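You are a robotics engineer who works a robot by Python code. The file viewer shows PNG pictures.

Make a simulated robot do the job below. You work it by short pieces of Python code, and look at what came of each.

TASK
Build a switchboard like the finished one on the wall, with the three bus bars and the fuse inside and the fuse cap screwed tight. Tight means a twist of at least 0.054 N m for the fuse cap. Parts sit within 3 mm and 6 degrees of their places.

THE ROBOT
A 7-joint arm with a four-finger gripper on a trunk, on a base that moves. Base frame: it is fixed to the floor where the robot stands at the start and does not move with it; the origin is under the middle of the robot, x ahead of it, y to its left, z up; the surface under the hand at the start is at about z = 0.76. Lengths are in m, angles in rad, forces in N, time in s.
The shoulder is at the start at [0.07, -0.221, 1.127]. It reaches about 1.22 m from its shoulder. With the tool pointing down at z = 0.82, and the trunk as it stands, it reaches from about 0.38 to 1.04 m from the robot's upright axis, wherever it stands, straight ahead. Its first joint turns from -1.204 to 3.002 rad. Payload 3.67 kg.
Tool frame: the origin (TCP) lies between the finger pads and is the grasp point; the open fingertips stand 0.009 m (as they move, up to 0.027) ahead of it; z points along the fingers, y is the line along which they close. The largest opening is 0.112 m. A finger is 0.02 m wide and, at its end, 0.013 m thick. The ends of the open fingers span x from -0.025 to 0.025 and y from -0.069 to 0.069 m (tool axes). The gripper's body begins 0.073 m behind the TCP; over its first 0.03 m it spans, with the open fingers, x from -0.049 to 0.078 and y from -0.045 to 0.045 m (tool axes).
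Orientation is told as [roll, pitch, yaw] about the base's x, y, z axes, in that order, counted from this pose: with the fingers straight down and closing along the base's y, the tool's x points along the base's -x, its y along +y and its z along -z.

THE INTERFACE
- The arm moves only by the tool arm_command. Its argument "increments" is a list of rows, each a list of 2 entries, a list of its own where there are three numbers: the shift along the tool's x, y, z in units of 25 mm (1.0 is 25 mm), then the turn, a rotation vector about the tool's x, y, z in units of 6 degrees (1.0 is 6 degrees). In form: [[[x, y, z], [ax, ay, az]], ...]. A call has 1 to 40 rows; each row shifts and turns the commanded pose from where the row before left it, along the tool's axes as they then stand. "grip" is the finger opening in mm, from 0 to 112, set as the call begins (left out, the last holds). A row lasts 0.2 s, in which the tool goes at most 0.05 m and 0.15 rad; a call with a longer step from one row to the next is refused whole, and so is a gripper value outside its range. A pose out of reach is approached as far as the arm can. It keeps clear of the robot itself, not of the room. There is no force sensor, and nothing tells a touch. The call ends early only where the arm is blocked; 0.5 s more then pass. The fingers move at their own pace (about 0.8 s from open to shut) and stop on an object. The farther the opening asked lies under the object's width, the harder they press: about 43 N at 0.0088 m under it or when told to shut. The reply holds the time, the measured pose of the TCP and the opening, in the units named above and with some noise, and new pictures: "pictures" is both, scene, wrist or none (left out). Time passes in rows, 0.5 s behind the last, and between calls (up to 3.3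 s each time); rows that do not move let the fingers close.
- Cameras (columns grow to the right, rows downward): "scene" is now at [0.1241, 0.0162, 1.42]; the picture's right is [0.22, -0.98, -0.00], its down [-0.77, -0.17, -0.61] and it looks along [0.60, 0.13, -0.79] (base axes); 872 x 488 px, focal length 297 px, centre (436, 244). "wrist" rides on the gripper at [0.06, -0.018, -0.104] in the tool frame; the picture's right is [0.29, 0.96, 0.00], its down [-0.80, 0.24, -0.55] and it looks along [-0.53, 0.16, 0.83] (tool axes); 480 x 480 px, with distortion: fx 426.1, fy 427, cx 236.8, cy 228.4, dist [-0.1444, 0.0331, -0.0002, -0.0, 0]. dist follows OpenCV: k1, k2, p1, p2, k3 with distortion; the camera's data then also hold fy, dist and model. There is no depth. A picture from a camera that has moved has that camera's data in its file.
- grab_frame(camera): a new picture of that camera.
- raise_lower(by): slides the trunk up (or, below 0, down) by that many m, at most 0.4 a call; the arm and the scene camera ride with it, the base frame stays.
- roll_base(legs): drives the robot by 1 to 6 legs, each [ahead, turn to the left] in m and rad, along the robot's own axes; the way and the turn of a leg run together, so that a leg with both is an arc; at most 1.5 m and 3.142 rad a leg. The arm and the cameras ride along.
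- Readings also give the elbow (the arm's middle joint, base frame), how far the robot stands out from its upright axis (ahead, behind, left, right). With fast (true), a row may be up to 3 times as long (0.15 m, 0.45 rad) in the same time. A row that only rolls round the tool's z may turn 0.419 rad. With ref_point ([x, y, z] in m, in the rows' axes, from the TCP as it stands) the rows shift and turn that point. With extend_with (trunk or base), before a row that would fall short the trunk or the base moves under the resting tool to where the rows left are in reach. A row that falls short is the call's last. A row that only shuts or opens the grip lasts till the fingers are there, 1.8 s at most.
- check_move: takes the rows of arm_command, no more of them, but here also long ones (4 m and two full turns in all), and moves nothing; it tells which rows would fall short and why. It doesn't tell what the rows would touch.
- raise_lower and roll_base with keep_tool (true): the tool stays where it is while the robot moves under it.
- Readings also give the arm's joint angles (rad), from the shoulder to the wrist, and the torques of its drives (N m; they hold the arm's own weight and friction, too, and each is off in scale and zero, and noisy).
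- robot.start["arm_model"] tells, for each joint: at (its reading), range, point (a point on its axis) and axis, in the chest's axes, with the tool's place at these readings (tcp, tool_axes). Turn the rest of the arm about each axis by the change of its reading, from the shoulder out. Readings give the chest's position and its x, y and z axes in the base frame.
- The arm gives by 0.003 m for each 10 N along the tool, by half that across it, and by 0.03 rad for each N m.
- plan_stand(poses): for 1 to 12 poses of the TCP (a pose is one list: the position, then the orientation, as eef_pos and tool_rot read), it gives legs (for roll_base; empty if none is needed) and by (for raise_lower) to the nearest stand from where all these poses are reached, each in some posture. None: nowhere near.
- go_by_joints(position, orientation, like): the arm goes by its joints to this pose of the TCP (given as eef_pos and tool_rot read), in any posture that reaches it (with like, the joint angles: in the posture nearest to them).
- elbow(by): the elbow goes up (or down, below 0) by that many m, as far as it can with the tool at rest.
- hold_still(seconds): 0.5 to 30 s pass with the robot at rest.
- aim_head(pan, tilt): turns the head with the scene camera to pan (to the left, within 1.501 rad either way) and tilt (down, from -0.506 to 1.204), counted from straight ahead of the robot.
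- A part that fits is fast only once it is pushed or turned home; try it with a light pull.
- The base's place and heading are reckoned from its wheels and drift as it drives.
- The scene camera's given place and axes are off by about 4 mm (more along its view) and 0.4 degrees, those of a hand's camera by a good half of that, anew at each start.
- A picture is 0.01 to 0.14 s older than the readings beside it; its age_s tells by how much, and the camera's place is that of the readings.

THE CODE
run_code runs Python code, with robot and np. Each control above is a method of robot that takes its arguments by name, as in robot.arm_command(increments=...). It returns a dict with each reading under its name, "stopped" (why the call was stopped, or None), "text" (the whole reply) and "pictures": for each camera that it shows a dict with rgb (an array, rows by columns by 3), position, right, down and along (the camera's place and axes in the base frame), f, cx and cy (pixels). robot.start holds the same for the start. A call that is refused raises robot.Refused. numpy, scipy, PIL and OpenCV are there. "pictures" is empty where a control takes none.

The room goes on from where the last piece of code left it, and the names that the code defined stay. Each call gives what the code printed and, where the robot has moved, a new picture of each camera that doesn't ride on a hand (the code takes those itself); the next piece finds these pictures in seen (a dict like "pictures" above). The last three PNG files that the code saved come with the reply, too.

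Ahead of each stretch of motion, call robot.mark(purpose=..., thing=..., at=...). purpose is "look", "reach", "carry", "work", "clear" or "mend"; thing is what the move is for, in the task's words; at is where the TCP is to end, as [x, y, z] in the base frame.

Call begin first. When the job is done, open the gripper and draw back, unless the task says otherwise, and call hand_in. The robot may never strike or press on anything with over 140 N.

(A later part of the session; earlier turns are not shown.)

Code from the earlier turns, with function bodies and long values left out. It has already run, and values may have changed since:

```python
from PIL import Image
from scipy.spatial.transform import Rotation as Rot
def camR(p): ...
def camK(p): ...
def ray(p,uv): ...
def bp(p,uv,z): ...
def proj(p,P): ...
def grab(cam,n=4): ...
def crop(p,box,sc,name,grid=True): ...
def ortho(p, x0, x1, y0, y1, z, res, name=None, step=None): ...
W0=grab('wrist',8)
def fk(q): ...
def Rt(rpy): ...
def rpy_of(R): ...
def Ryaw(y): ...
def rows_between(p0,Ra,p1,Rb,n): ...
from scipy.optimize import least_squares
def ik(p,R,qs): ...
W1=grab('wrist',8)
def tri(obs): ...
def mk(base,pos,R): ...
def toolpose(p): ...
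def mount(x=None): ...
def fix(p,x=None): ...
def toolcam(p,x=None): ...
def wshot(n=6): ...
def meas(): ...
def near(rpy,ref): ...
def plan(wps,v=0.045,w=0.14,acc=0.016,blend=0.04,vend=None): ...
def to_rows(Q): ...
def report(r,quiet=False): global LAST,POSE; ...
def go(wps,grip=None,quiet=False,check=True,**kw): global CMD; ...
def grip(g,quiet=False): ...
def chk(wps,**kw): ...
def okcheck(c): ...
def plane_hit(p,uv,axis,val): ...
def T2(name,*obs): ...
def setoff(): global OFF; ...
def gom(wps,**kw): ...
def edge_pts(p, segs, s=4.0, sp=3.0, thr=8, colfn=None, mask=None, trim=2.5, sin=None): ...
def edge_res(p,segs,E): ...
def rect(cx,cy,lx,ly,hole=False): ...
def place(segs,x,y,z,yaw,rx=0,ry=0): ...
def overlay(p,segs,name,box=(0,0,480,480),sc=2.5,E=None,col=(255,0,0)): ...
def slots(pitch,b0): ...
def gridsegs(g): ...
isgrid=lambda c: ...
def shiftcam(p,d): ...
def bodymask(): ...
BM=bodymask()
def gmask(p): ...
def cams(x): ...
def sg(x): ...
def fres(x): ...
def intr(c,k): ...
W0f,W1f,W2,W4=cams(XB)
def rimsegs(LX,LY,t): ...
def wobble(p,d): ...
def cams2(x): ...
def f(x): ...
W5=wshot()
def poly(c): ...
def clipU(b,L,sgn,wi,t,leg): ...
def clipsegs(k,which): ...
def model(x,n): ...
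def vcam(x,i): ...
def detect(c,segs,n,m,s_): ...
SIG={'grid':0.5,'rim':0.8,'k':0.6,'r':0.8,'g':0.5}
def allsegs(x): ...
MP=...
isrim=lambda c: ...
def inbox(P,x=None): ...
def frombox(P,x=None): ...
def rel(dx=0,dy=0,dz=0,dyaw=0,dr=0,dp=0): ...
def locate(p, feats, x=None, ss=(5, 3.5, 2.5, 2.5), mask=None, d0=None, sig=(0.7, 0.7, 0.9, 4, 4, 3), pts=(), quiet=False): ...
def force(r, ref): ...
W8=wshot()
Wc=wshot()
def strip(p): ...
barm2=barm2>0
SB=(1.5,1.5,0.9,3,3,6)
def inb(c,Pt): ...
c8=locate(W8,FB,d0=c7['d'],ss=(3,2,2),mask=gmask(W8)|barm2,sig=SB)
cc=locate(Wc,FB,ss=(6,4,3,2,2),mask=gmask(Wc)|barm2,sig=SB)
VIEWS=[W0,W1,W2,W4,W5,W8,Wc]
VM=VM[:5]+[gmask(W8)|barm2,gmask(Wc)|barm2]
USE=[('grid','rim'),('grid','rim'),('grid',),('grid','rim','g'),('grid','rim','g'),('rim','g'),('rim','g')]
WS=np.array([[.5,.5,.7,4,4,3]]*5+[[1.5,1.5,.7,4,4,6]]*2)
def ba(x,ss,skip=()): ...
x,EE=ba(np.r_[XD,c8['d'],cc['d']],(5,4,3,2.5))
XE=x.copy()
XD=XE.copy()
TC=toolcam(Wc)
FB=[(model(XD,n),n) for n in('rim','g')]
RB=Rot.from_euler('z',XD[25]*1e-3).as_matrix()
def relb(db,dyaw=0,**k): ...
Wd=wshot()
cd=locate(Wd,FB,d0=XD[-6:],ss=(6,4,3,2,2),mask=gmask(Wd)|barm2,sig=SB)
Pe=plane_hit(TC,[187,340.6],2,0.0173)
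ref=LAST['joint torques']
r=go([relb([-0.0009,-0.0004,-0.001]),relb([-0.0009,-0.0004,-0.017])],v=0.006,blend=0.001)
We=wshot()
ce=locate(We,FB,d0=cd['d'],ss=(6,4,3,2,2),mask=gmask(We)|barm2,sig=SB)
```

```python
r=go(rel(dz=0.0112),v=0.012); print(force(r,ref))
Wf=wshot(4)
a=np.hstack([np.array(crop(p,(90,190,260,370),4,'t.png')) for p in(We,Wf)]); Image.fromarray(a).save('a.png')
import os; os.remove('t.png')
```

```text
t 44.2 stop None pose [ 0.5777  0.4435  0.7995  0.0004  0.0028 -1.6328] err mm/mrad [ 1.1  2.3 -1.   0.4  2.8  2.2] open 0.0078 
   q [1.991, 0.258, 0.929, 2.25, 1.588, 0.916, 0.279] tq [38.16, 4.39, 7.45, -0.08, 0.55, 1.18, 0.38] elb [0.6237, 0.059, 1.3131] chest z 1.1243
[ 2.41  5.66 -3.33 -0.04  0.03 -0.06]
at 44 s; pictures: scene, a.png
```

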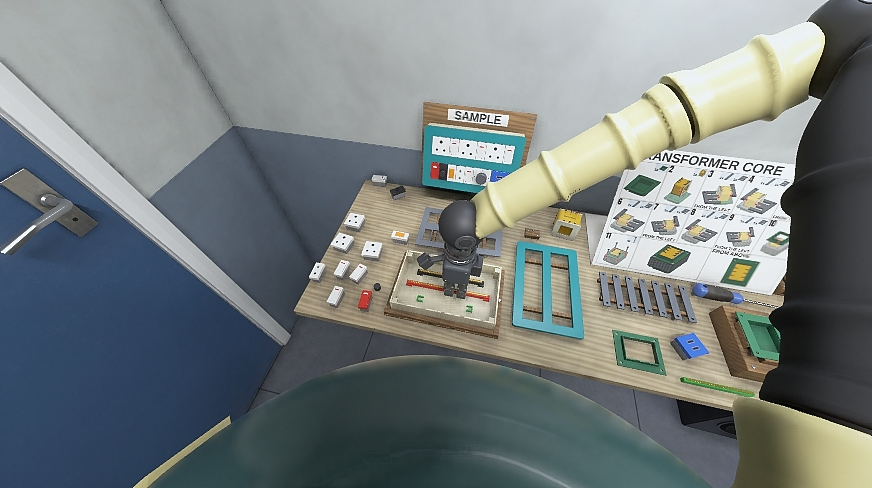

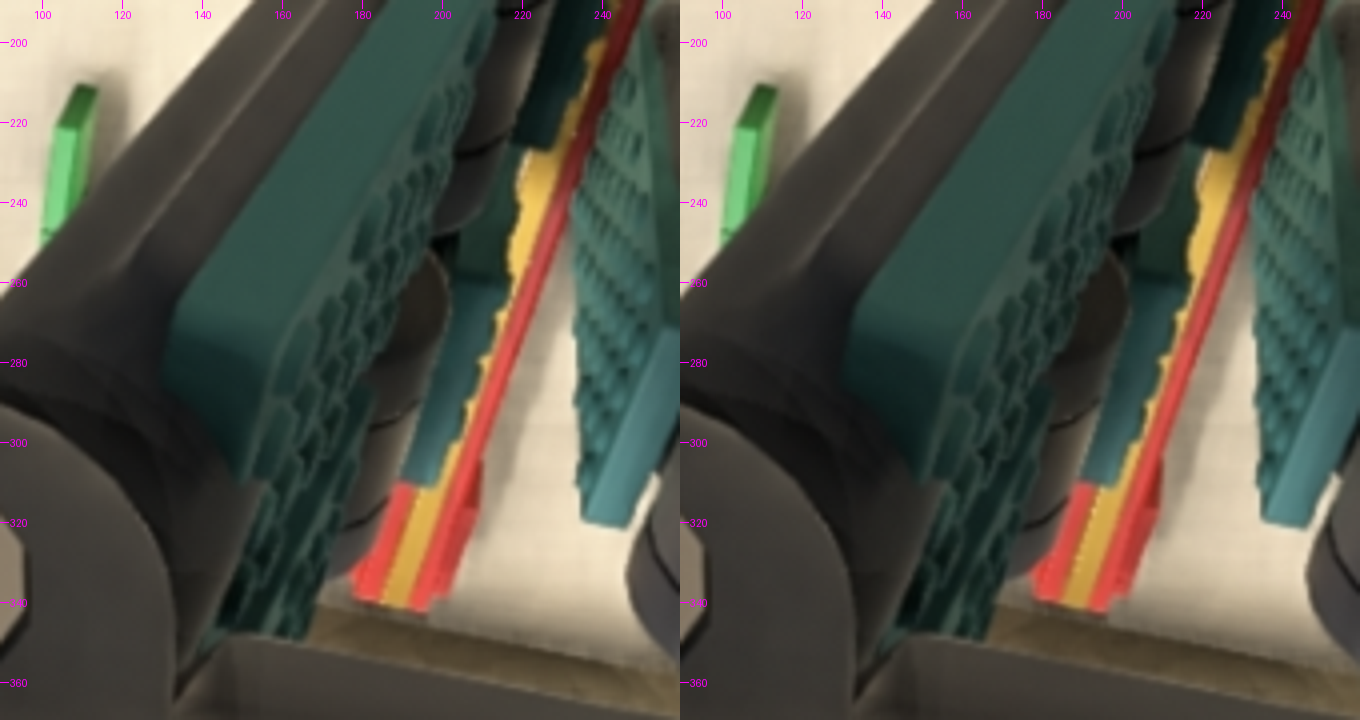

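```python
robot.mark(purpose='clear',thing='red bus bar',at=[0.578,0.443,0.87])
go(rel(dz=-0.002),v=0.012,quiet=True,grip=28)
OFF=np.array([0.0008,0.001,0.0012,0,0,0.002])
wp=[[0.578,0.443,0.875,0,0,-1.634],[0.58,0.13,0.875,0,0,-1.625],[0.449,-0.07,0.86,0,0,-1.617]]
robot.mark(purpose='reach',thing='green bus bar',at=[0.45,-0.089,0.789])
gom(wp,blend=[0.035,0.12])
Wg=wshot(); crop(Wg,(0,0,480,480),2.5,'a.png'); ortho(Wg,0.39,0.59,-0.2,0.0,0.7725,0.00018,'b.png')
```

```text
t 49.4 stop None pose [ 0.4495 -0.0698  0.8608  0.0002  0.0061 -1.6208] err mm/mrad [ 1.3  1.2  2.   0.2  6.1 -1.8] open 0.0279 
   q [2.4, 1.95, 0.778, 2.473, 1.398, 1.782, -0.962] tq [3.37, -26.35, 8.68, 2.86, -0.1, 0.13, 0.44] elb [0.0291, -0.2905, 0.9853] chest z 1.1282
at 49 s; pictures: scene, a.png, b.png
```

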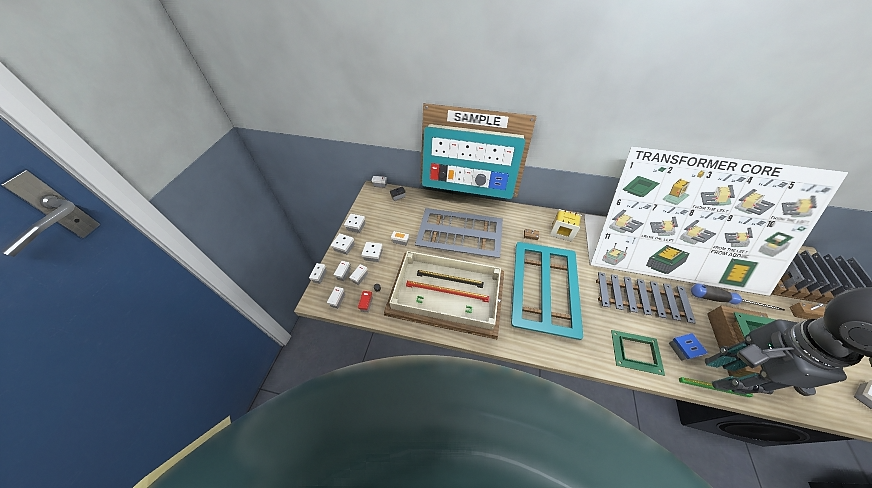

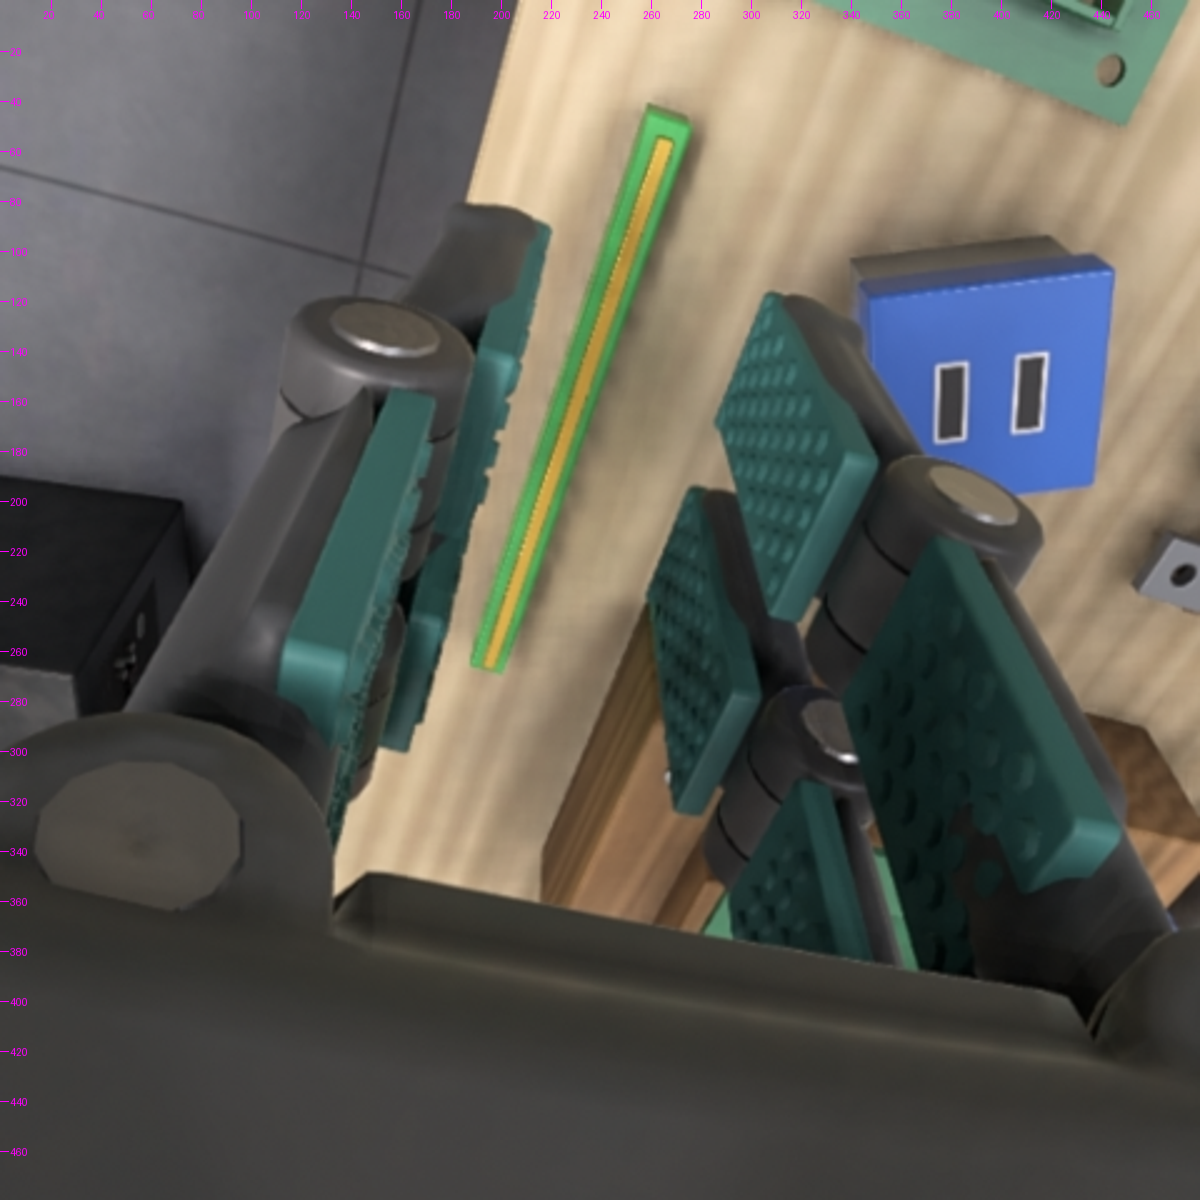

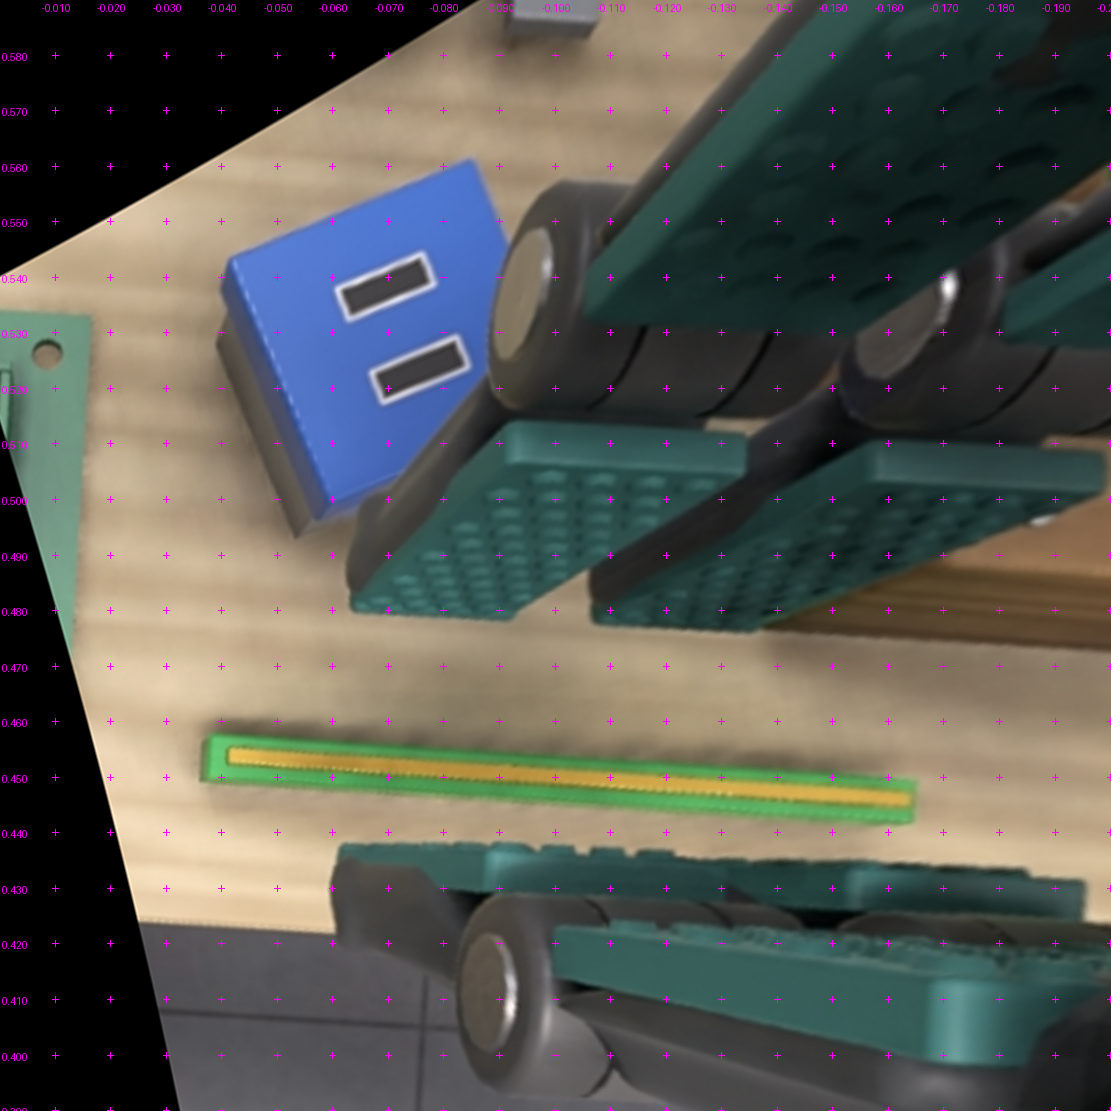

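```python
OFF=np.array([0.001,0.001,0.0012,0,0.003,0.0])
gom([[0.4506,-0.088,0.825,0,0,-1.635],[0.4506,-0.088,0.7892,0,0,-1.635]],blend=0.025,vend=(0.015,0.012))
grip(0)
assert 0.005<LAST['opening']<0.011
robot.mark(purpose='carry',thing='green bus bar',at=[0.543,0.478,0.799])
OFF=np.array([0.001,0.0012,0.0015,0,0,0.002])
tg=frombox([-0.0362,0.0135,0])+[0.001,-0.0005,0]
gom([[0.452,-0.088,0.875,0,0,-1.635],[0.56,0.15,0.88,0,0,-1.635],[tg[0],tg[1],0.875,0,0,-1.634],[tg[0],tg[1],0.812,0,0,-1.634]],blend=[0.04,0.12,0.03],vend=(0.015,0.012))
Wh=wshot(); crop(Wh,(0,0,480,480),2.5,'a.png'); crop(Wh,(240,0,350,80),10,'b.png'); crop(Wh,(150,280,260,370),9,'c.png')
```

```text
t 51.2 stop None pose [ 0.4495 -0.0875  0.7887 -0.0019  0.0031 -1.6301] err mm/mrad [-0.1  1.5  0.7 -1.9  6.1  4.9] open 0.0279 
   q [2.33, 1.979, 0.674, 2.412, 1.255, 1.658, -1.025] tq [3.26, -24.43, 9.11, 4.94, -0.06, 0.1, 0.38] elb [0.0107, -0.2813, 0.978] chest z 1.1282
t 52.0 stop None pose [ 0.4508 -0.0896  0.7896  0.0014 -0.0006 -1.6354] err mm/mrad [ 1.2 -0.6  1.6  1.4  2.4 -0.4] open 0.0079 
   q [2.33, 1.977, 0.674, 2.416, 1.251, 1.66, -1.018] tq [3.29, -23.9, 9.21, 4.51, -0.06, 0.02, 0.36] elb [0.0107, -0.2813, 0.978] chest z 1.1282
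t 56.9 stop None pose [ 0.5445  0.4779  0.8116  0.0007 -0.0023 -1.6346] err mm/mrad [ 1.5  0.6  1.1  0.7 -2.3  1.4] open 0.0079 
   q [1.953, 0.209, 1.019, 2.271, 1.58, 0.983, 0.384] tq [36.89, 4.09, 9.11, -1.49, -0.02, -0.02, 0.38] elb [0.6382, 0.0861, 1.3033] chest z 1.1273
at 57 s; pictures: scene, a.png, b.png, c.png
```

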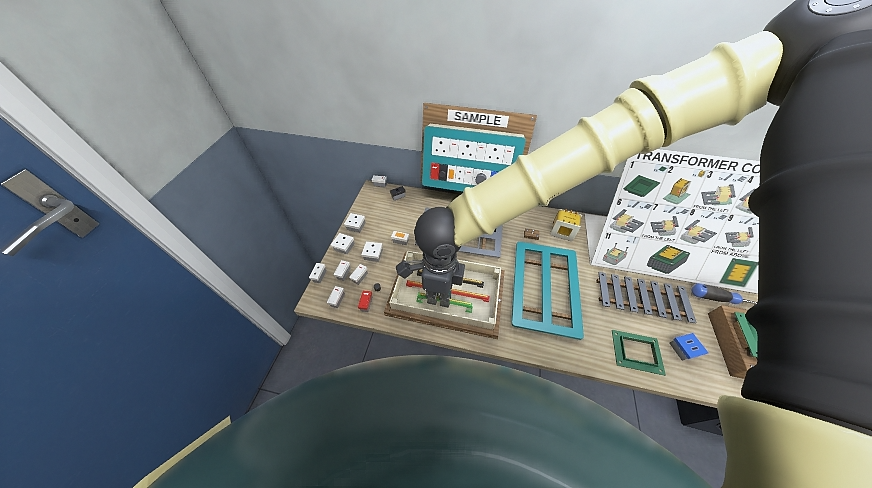

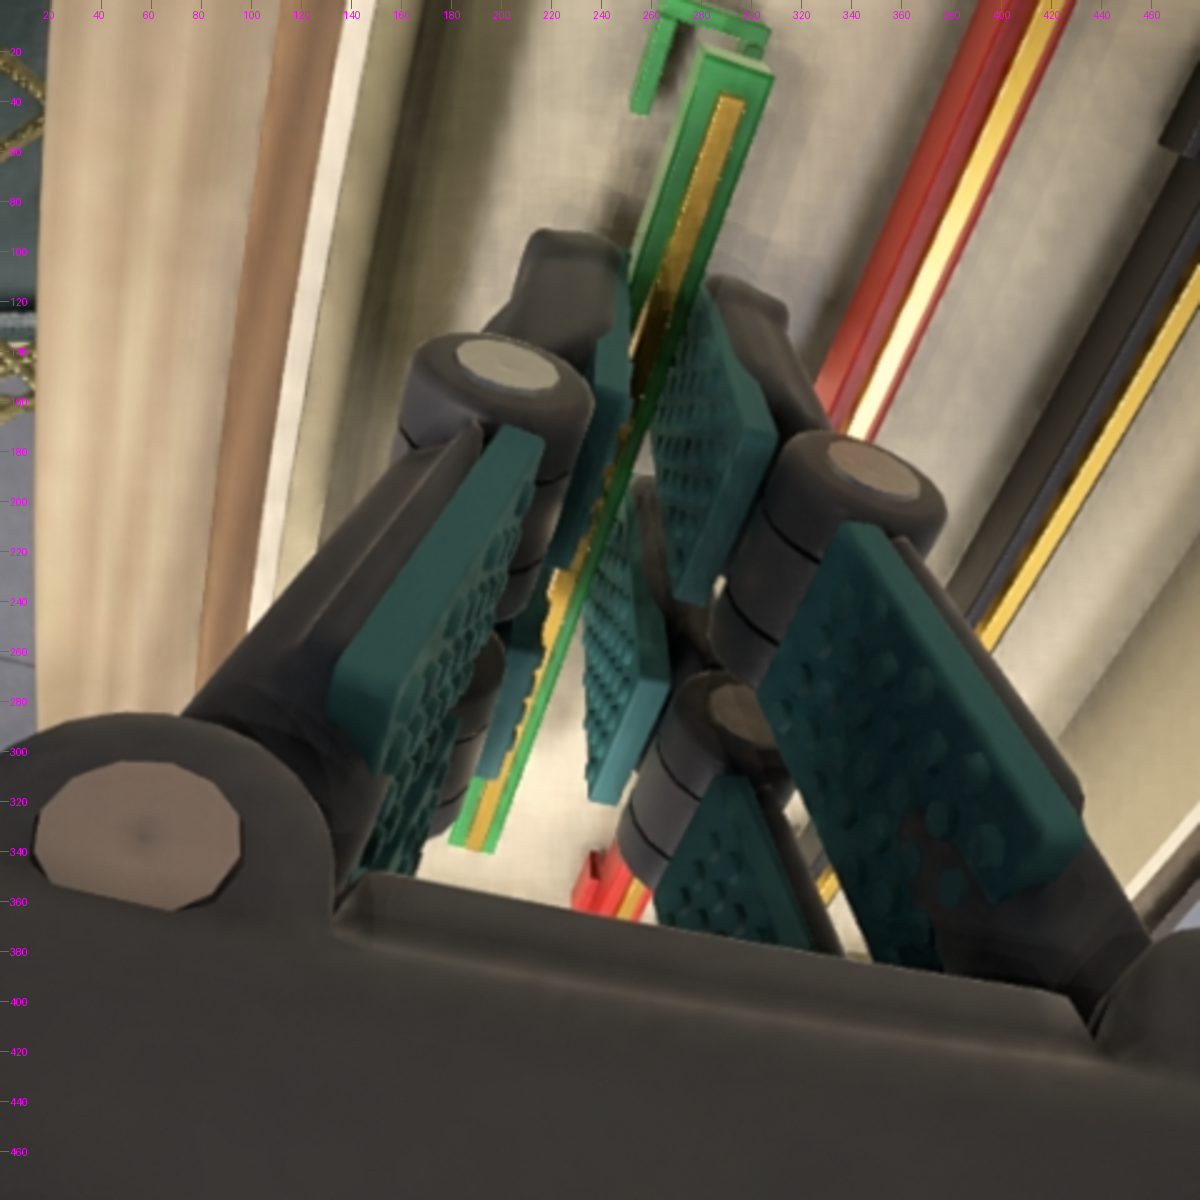

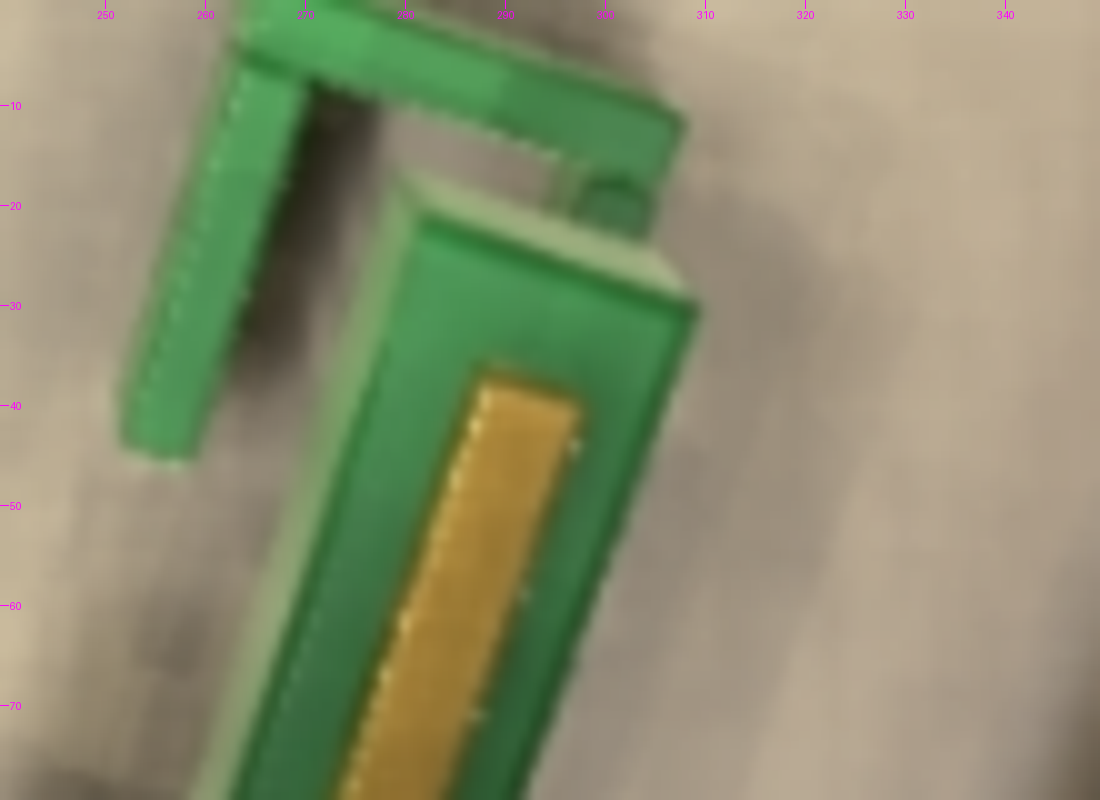

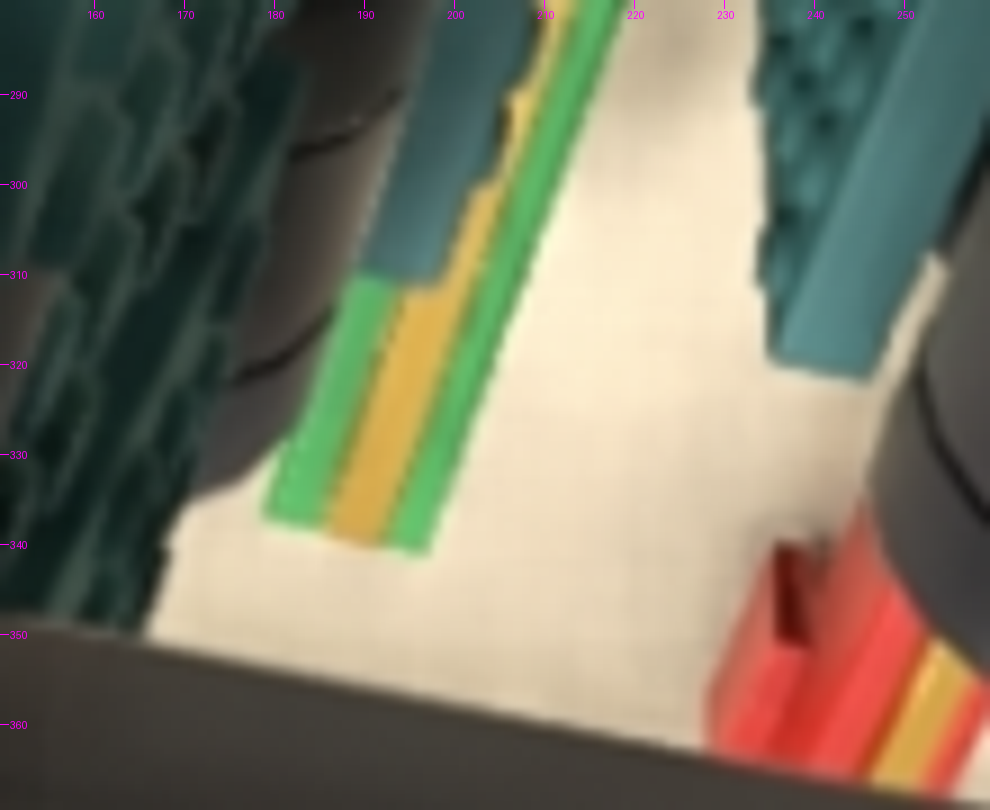

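```python
gs=model(XD,'g')
ch=locate(Wh,FB[:1],pts=[(gs[7,0],(308.5,11.3)),(gs[1,0],(251,44.5)),(gs[2,0],(259,46.7)),(gs[3,0],(271,8))],ss=(5,3,2,2),mask=gmask(Wh)|barm2,sig=SB)
for z in(0.0165,0.0175):
    Pt=plane_hit(TC,[[187.8,339],[295.5,25.3],[281.3,20.7],[309.7,30]],2,z); print(z,Pt[:,:2].ravel(),inb(ch,Pt).ravel())
overlay(ch,allsegs(XD),'a.png')
```

```text
wobble [ 0.4  0.9  0.5 -1.5  1.4 -0.2] [('rim', 186, 0.21)] tcp [0.5446 0.4785 0.8121] [-0.0006 -0.0039 -1.6348]
0.0165 [-0.076  -0.0002  0.0506 -0.0003  0.0505 -0.0043  0.0506  0.0038] [-0.035  -0.063   0.7959 -0.0349  0.0636  0.7954 -0.0389  0.0635  0.7954 -0.0308  0.0636  0.7954]
0.0175 [-0.0771 -0.0001  0.0505 -0.0002  0.0504 -0.0042  0.0505  0.004 ] [-0.0349 -0.0641  0.7949 -0.0347  0.0635  0.7944 -0.0388  0.0635  0.7944 -0.0306  0.0635  0.7944]
at 57 s; pictures: a.png
```

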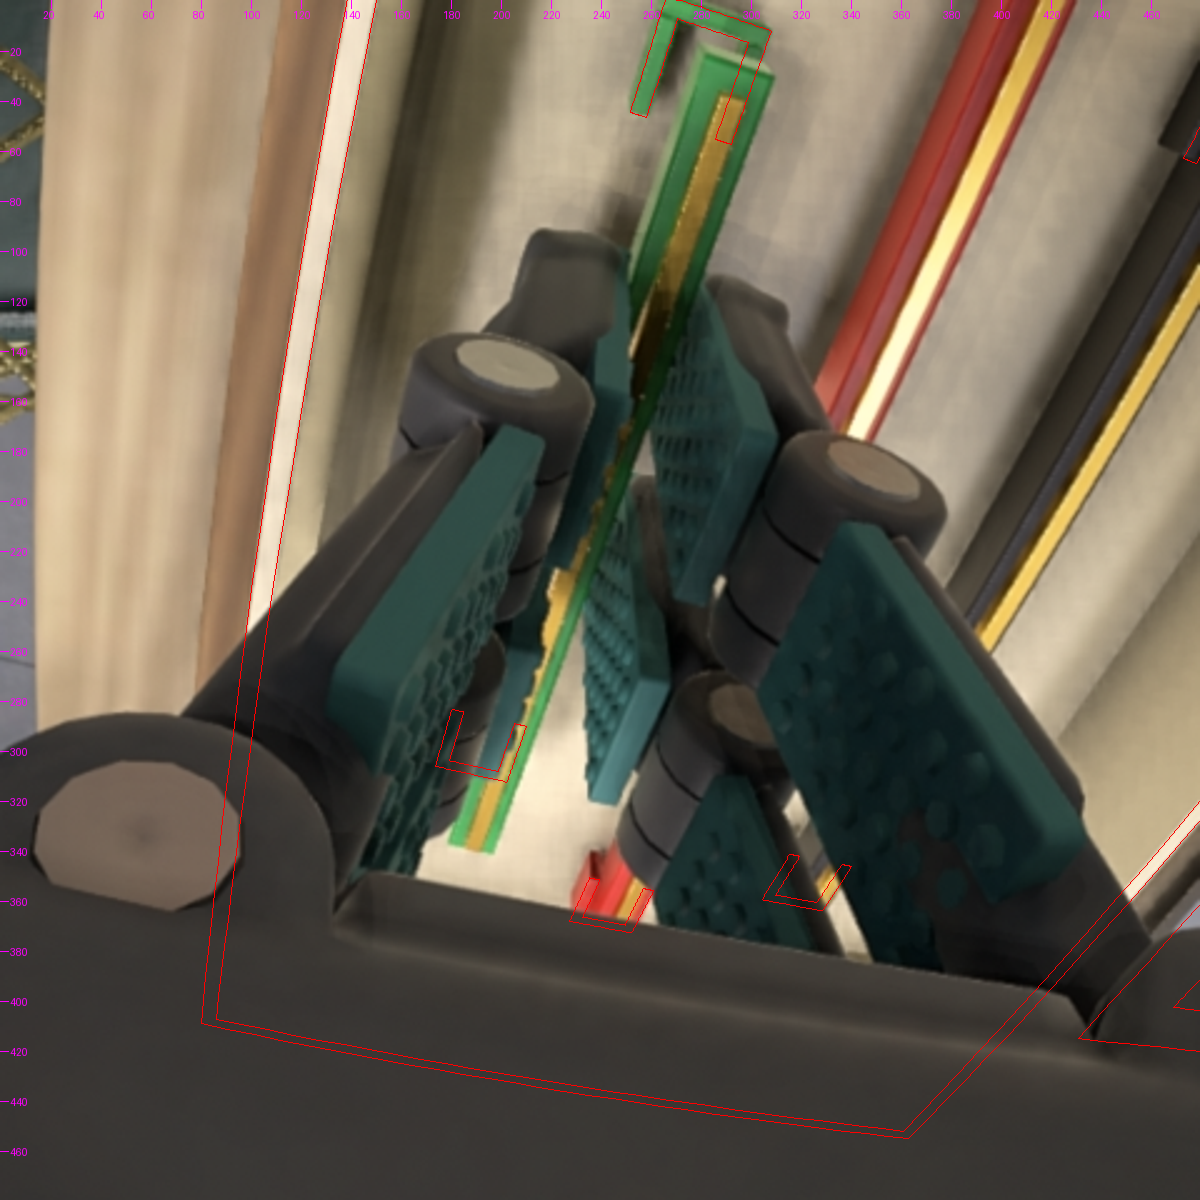

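```python
ref=LAST['joint torques']
robot.mark(purpose='work',thing='green bus bar',at=[0.543,0.478,0.799])
r=go([relb([-0.0013,0.0001,-0.003]),relb([-0.0013,0.0001,-0.022])],v=0.006,blend=0.002); print(force(r,ref))
Wi=wshot(); crop(Wi,(240,0,350,80),8,'b.png'); crop(Wi,(150,280,260,370),8,'c.png')
```

```text
t 58.1 stop None pose [ 0.5447  0.4793  0.7981  0.0016 -0.003  -1.6353] err mm/mrad [ 3.   1.8  9.6  1.6 -3.   0.7] open 0.0079 
   q [1.932, 0.194, 1.0, 2.264, 1.55, 0.974, 0.401] tq [28.44, -0.72, 2.08, 0.65, 0.46, -0.68, 0.4] elb [0.639, 0.0942, 1.2885] chest z 1.1277
[ 4.   -2.42 21.8   0.15  0.14  0.01]
at 58 s; pictures: scene, b.png, c.png
```

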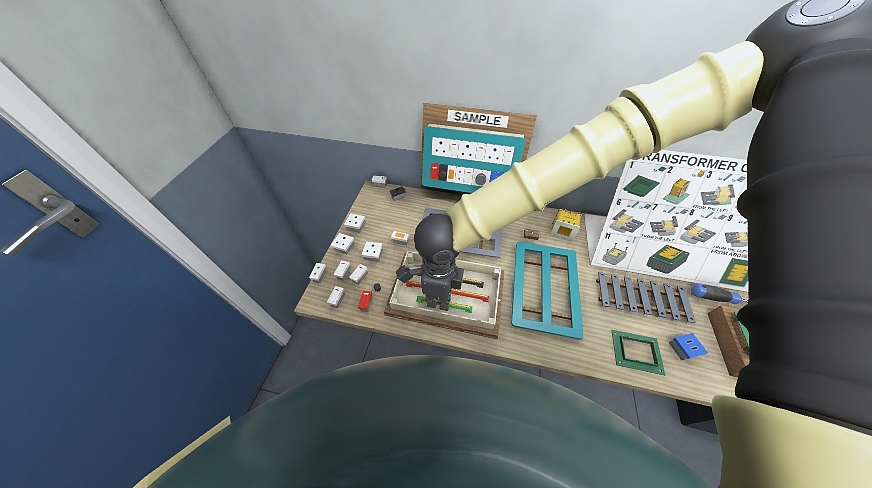

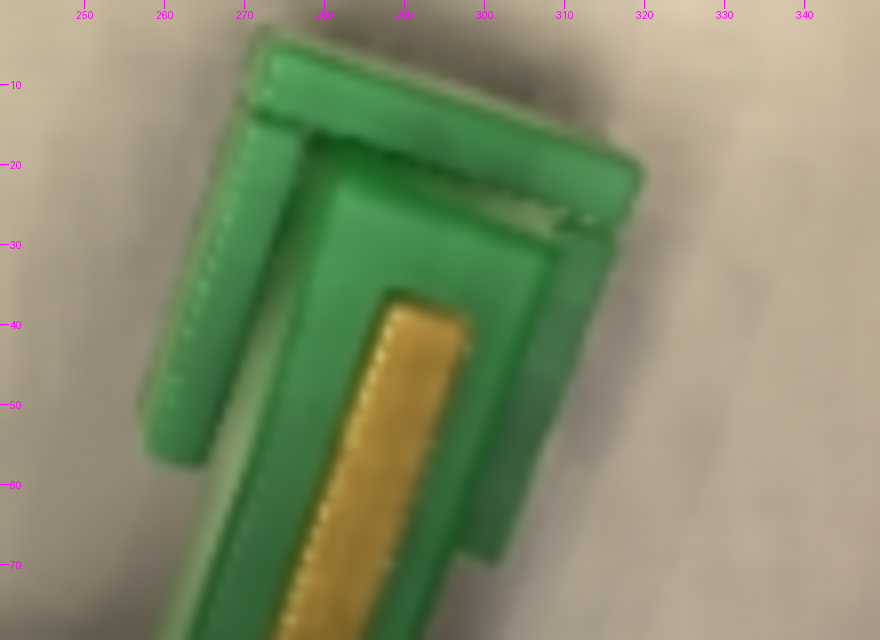

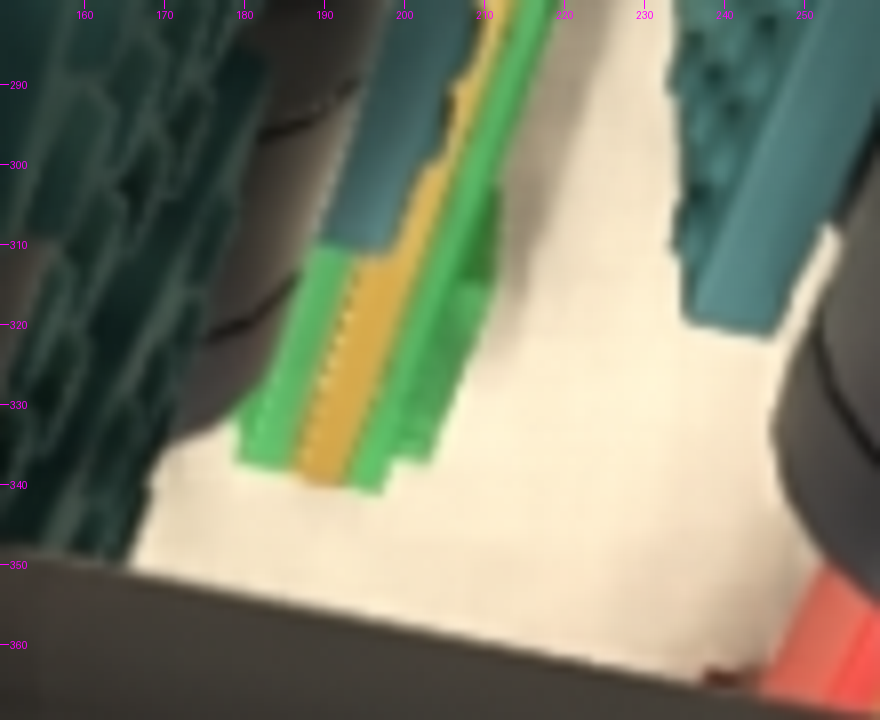

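```python
r=go(rel(dz=0.0115),v=0.012); print(force(r,ref))
Wj=wshot(4)
a=np.hstack([np.array(Image.fromarray(p['rgb']).crop((150,0,350,370)).resize((600,1110),Image.BICUBIC)) for p in(Wi,Wj)]); Image.fromarray(a).save('a.png')
```

```text
t 58.9 stop None pose [ 0.5439  0.4807  0.8005 -0.0011  0.0033 -1.6371] err mm/mrad [ 2.2  3.2  0.5 -1.1  3.3 -1.1] open 0.0079 
   q [1.937, 0.201, 1.004, 2.269, 1.555, 0.97, 0.398] tq [37.96, 3.97, 9.98, -1.25, 0.02, 0.32, 0.36] elb [0.6391, 0.0912, 1.2942] chest z 1.1268
[ 0.44  0.31 -3.07  0.25  0.13 -0.03]
at 59 s; pictures: scene, a.png
```

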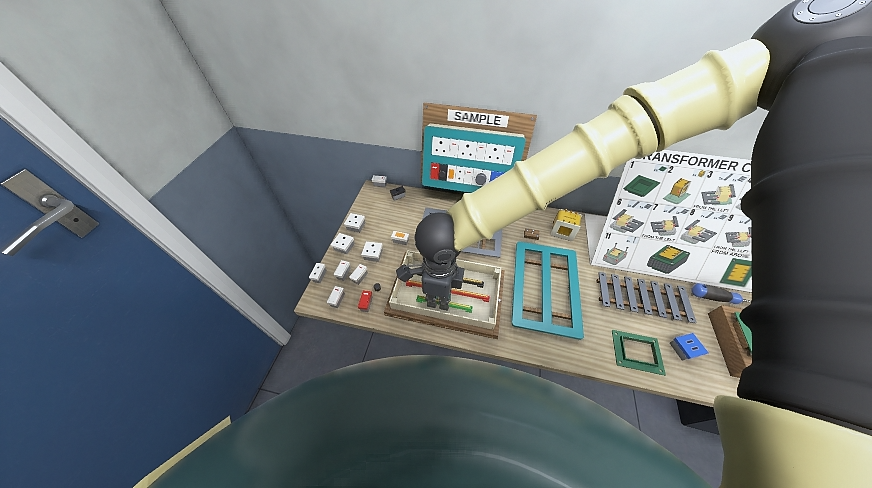

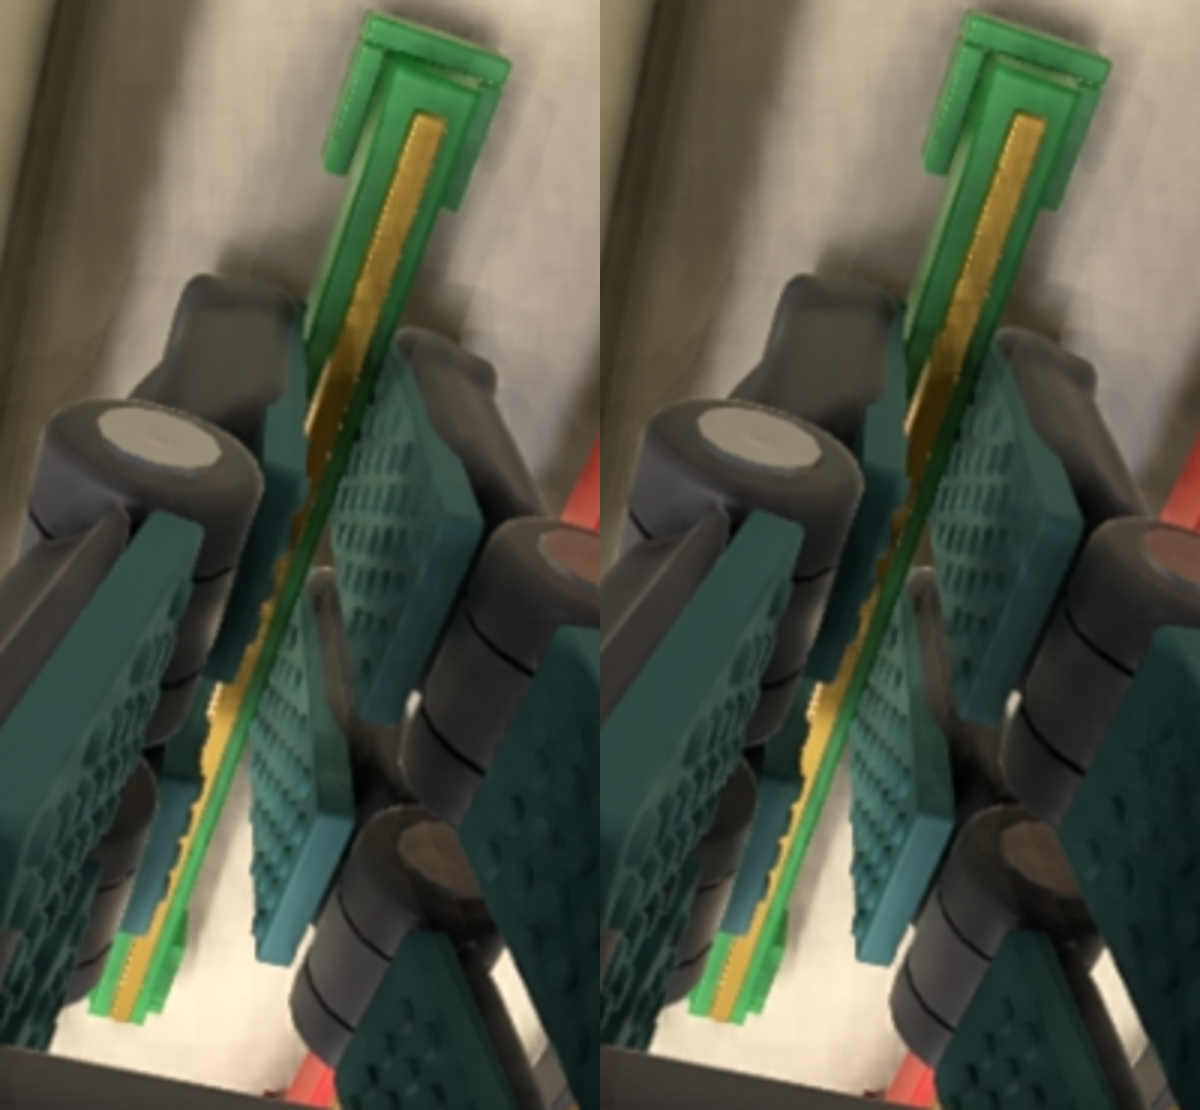

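```python
G=XD[6:12]*1e-3; GP=XD[12:16]*1e-3
TH=np.radians(25); gyaw=-np.pi/2+GP[3]
RG=Rot.from_euler('z',GP[3]).as_matrix()
corner=np.array([-0.025,0,0.0263])
gt=GP[:3]+RG@[0,-0.0046,-0.0055]-Rt([0,TH,gyaw])@corner; print(gt)
robot.mark(purpose='clear',thing='green bus bar',at=[0.544,0.479,0.87])
go(rel(dz=-0.003),v=0.012,quiet=True,grip=28)
OFF=np.array([0.001,0.0012,0.0015,0,0,0.001])
robot.mark(purpose='reach',thing='grid frame',at=[float(v) for v in gt])
gom([[0.544,0.479,0.875,0,0,-1.634],[gt[0],gt[1],0.875,0,TH,gyaw],[gt[0],gt[1],gt[2]+0.03,0,TH,gyaw]],blend=[0.04,0.04])
Wk=wshot(); FG=[(model(XD,'grid'),'grid')]
ck=locate(Wk,FG,ss=(6,4,3,2,2)); overlay(ck,FG[0][0],'a.png',E=ck['E'][0])
```

```text
[0.7751 0.4584 0.8016]
t 62.5 stop None pose [ 0.7762  0.4579  0.832   0.0003  0.4337 -1.5994] err mm/mrad [ 2.1  0.7  1.9  0.3 -2.6  1. ] open 0.028 
   q [1.761, 0.504, 1.15, 1.888, 1.789, 0.798, -0.353] tq [45.04, 0.58, 13.47, -1.73, 0.04, -0.75, 0.45] elb [0.6065, -0.0523, 1.2003] chest z 1.1258
wobble [-0.7 -0.8 -0.5 -0.8  0.4 -1.2] [('grid', 422, 0.11)] tcp [0.7755 0.4569 0.8314] [-0.0001  0.4329 -1.6008]
at 63 s; pictures: scene, a.png
```

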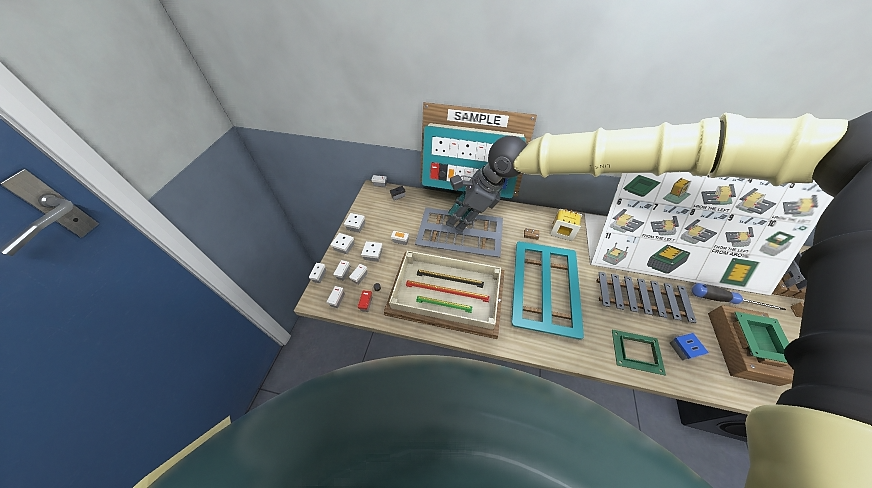

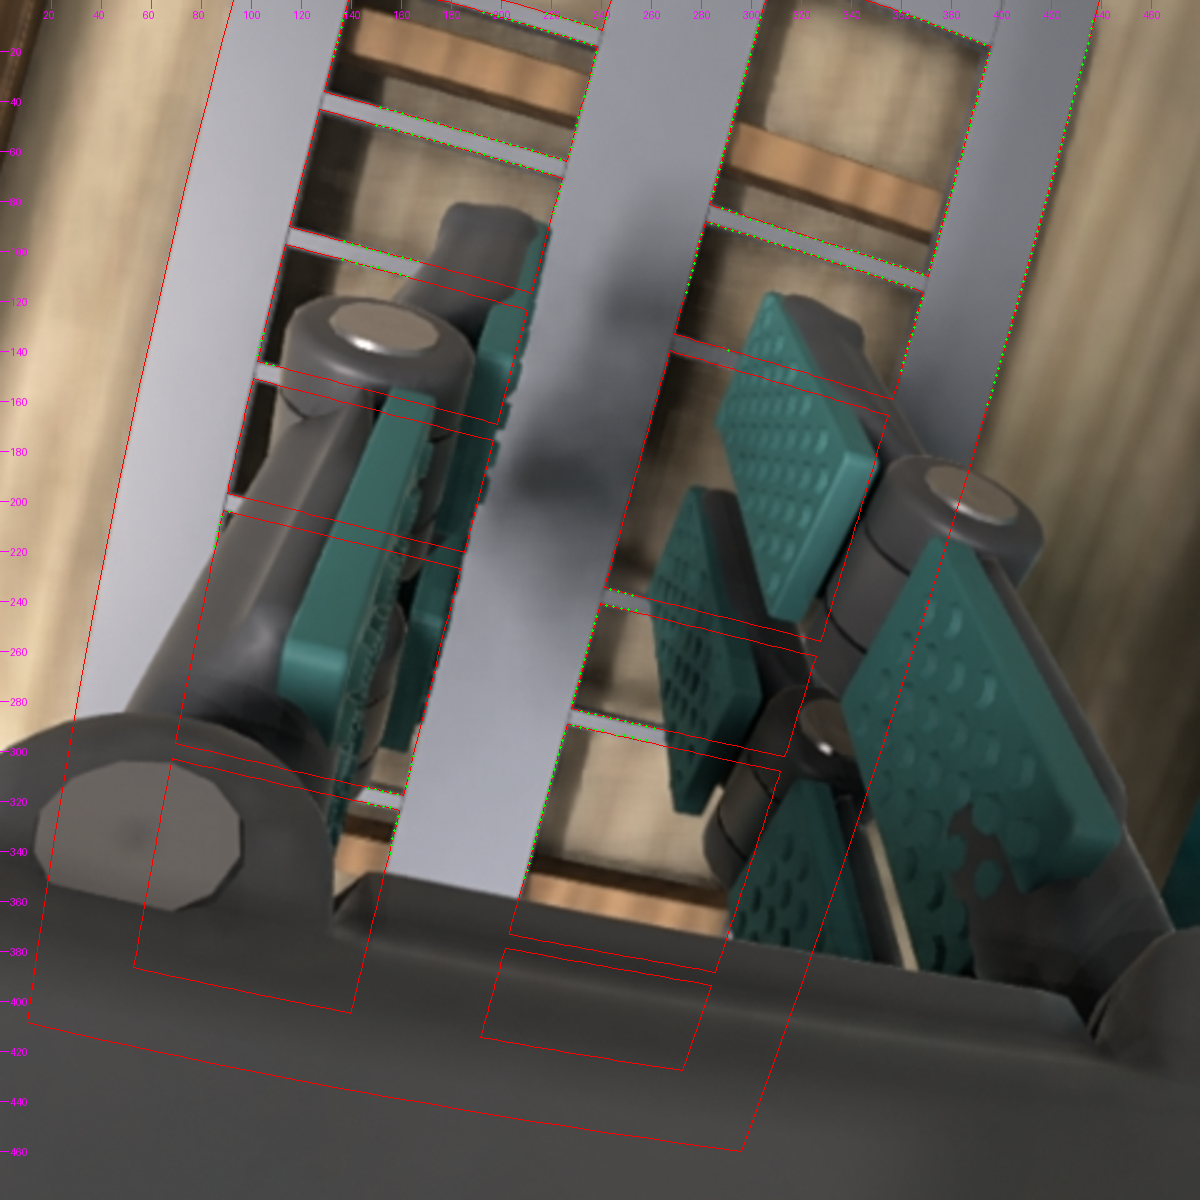

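```python
ref=LAST['joint torques']
r=go(rel(*(gt-ck['t'])),grip=38,vend=(0.012,0.008)); print(force(r,ref))
Wl=wshot(); cl=locate(Wl,FG,d0=ck['d'],ss=(6,4,3,2,2)); overlay(cl,FG[0][0],'a.png',E=cl['E'][0])
print('corner in grid',RG.T@(cl['t']+cl['R']@corner-GP[:3]))
```

```text
t 63.6 stop None pose [ 0.7762  0.4595  0.8037  0.      0.4395 -1.6001] err mm/mrad [2.6 0.8 3.3 0.  3.2 0.3] open 0.038 
   q [1.73, 0.492, 1.129, 1.876, 1.758, 0.763, -0.349] tq [42.04, -0.1, 11.75, -1.44, 0.03, -0.47, 0.38] elb [0.6116, -0.05, 1.186] chest z 1.1259
[-0.02 -0.86  4.16  0.01 -0.09 -0.11]
wobble [-2.2  0.  -0.6 -2.2 -1.2  0.3] [('grid', 364, 0.2)] tcp [0.7742 0.4591 0.8028] [ 0.0014  0.4374 -1.5992]
corner in grid [-0.0008 -0.0039 -0.0043]
at 64 s; pictures: scene, a.png
```

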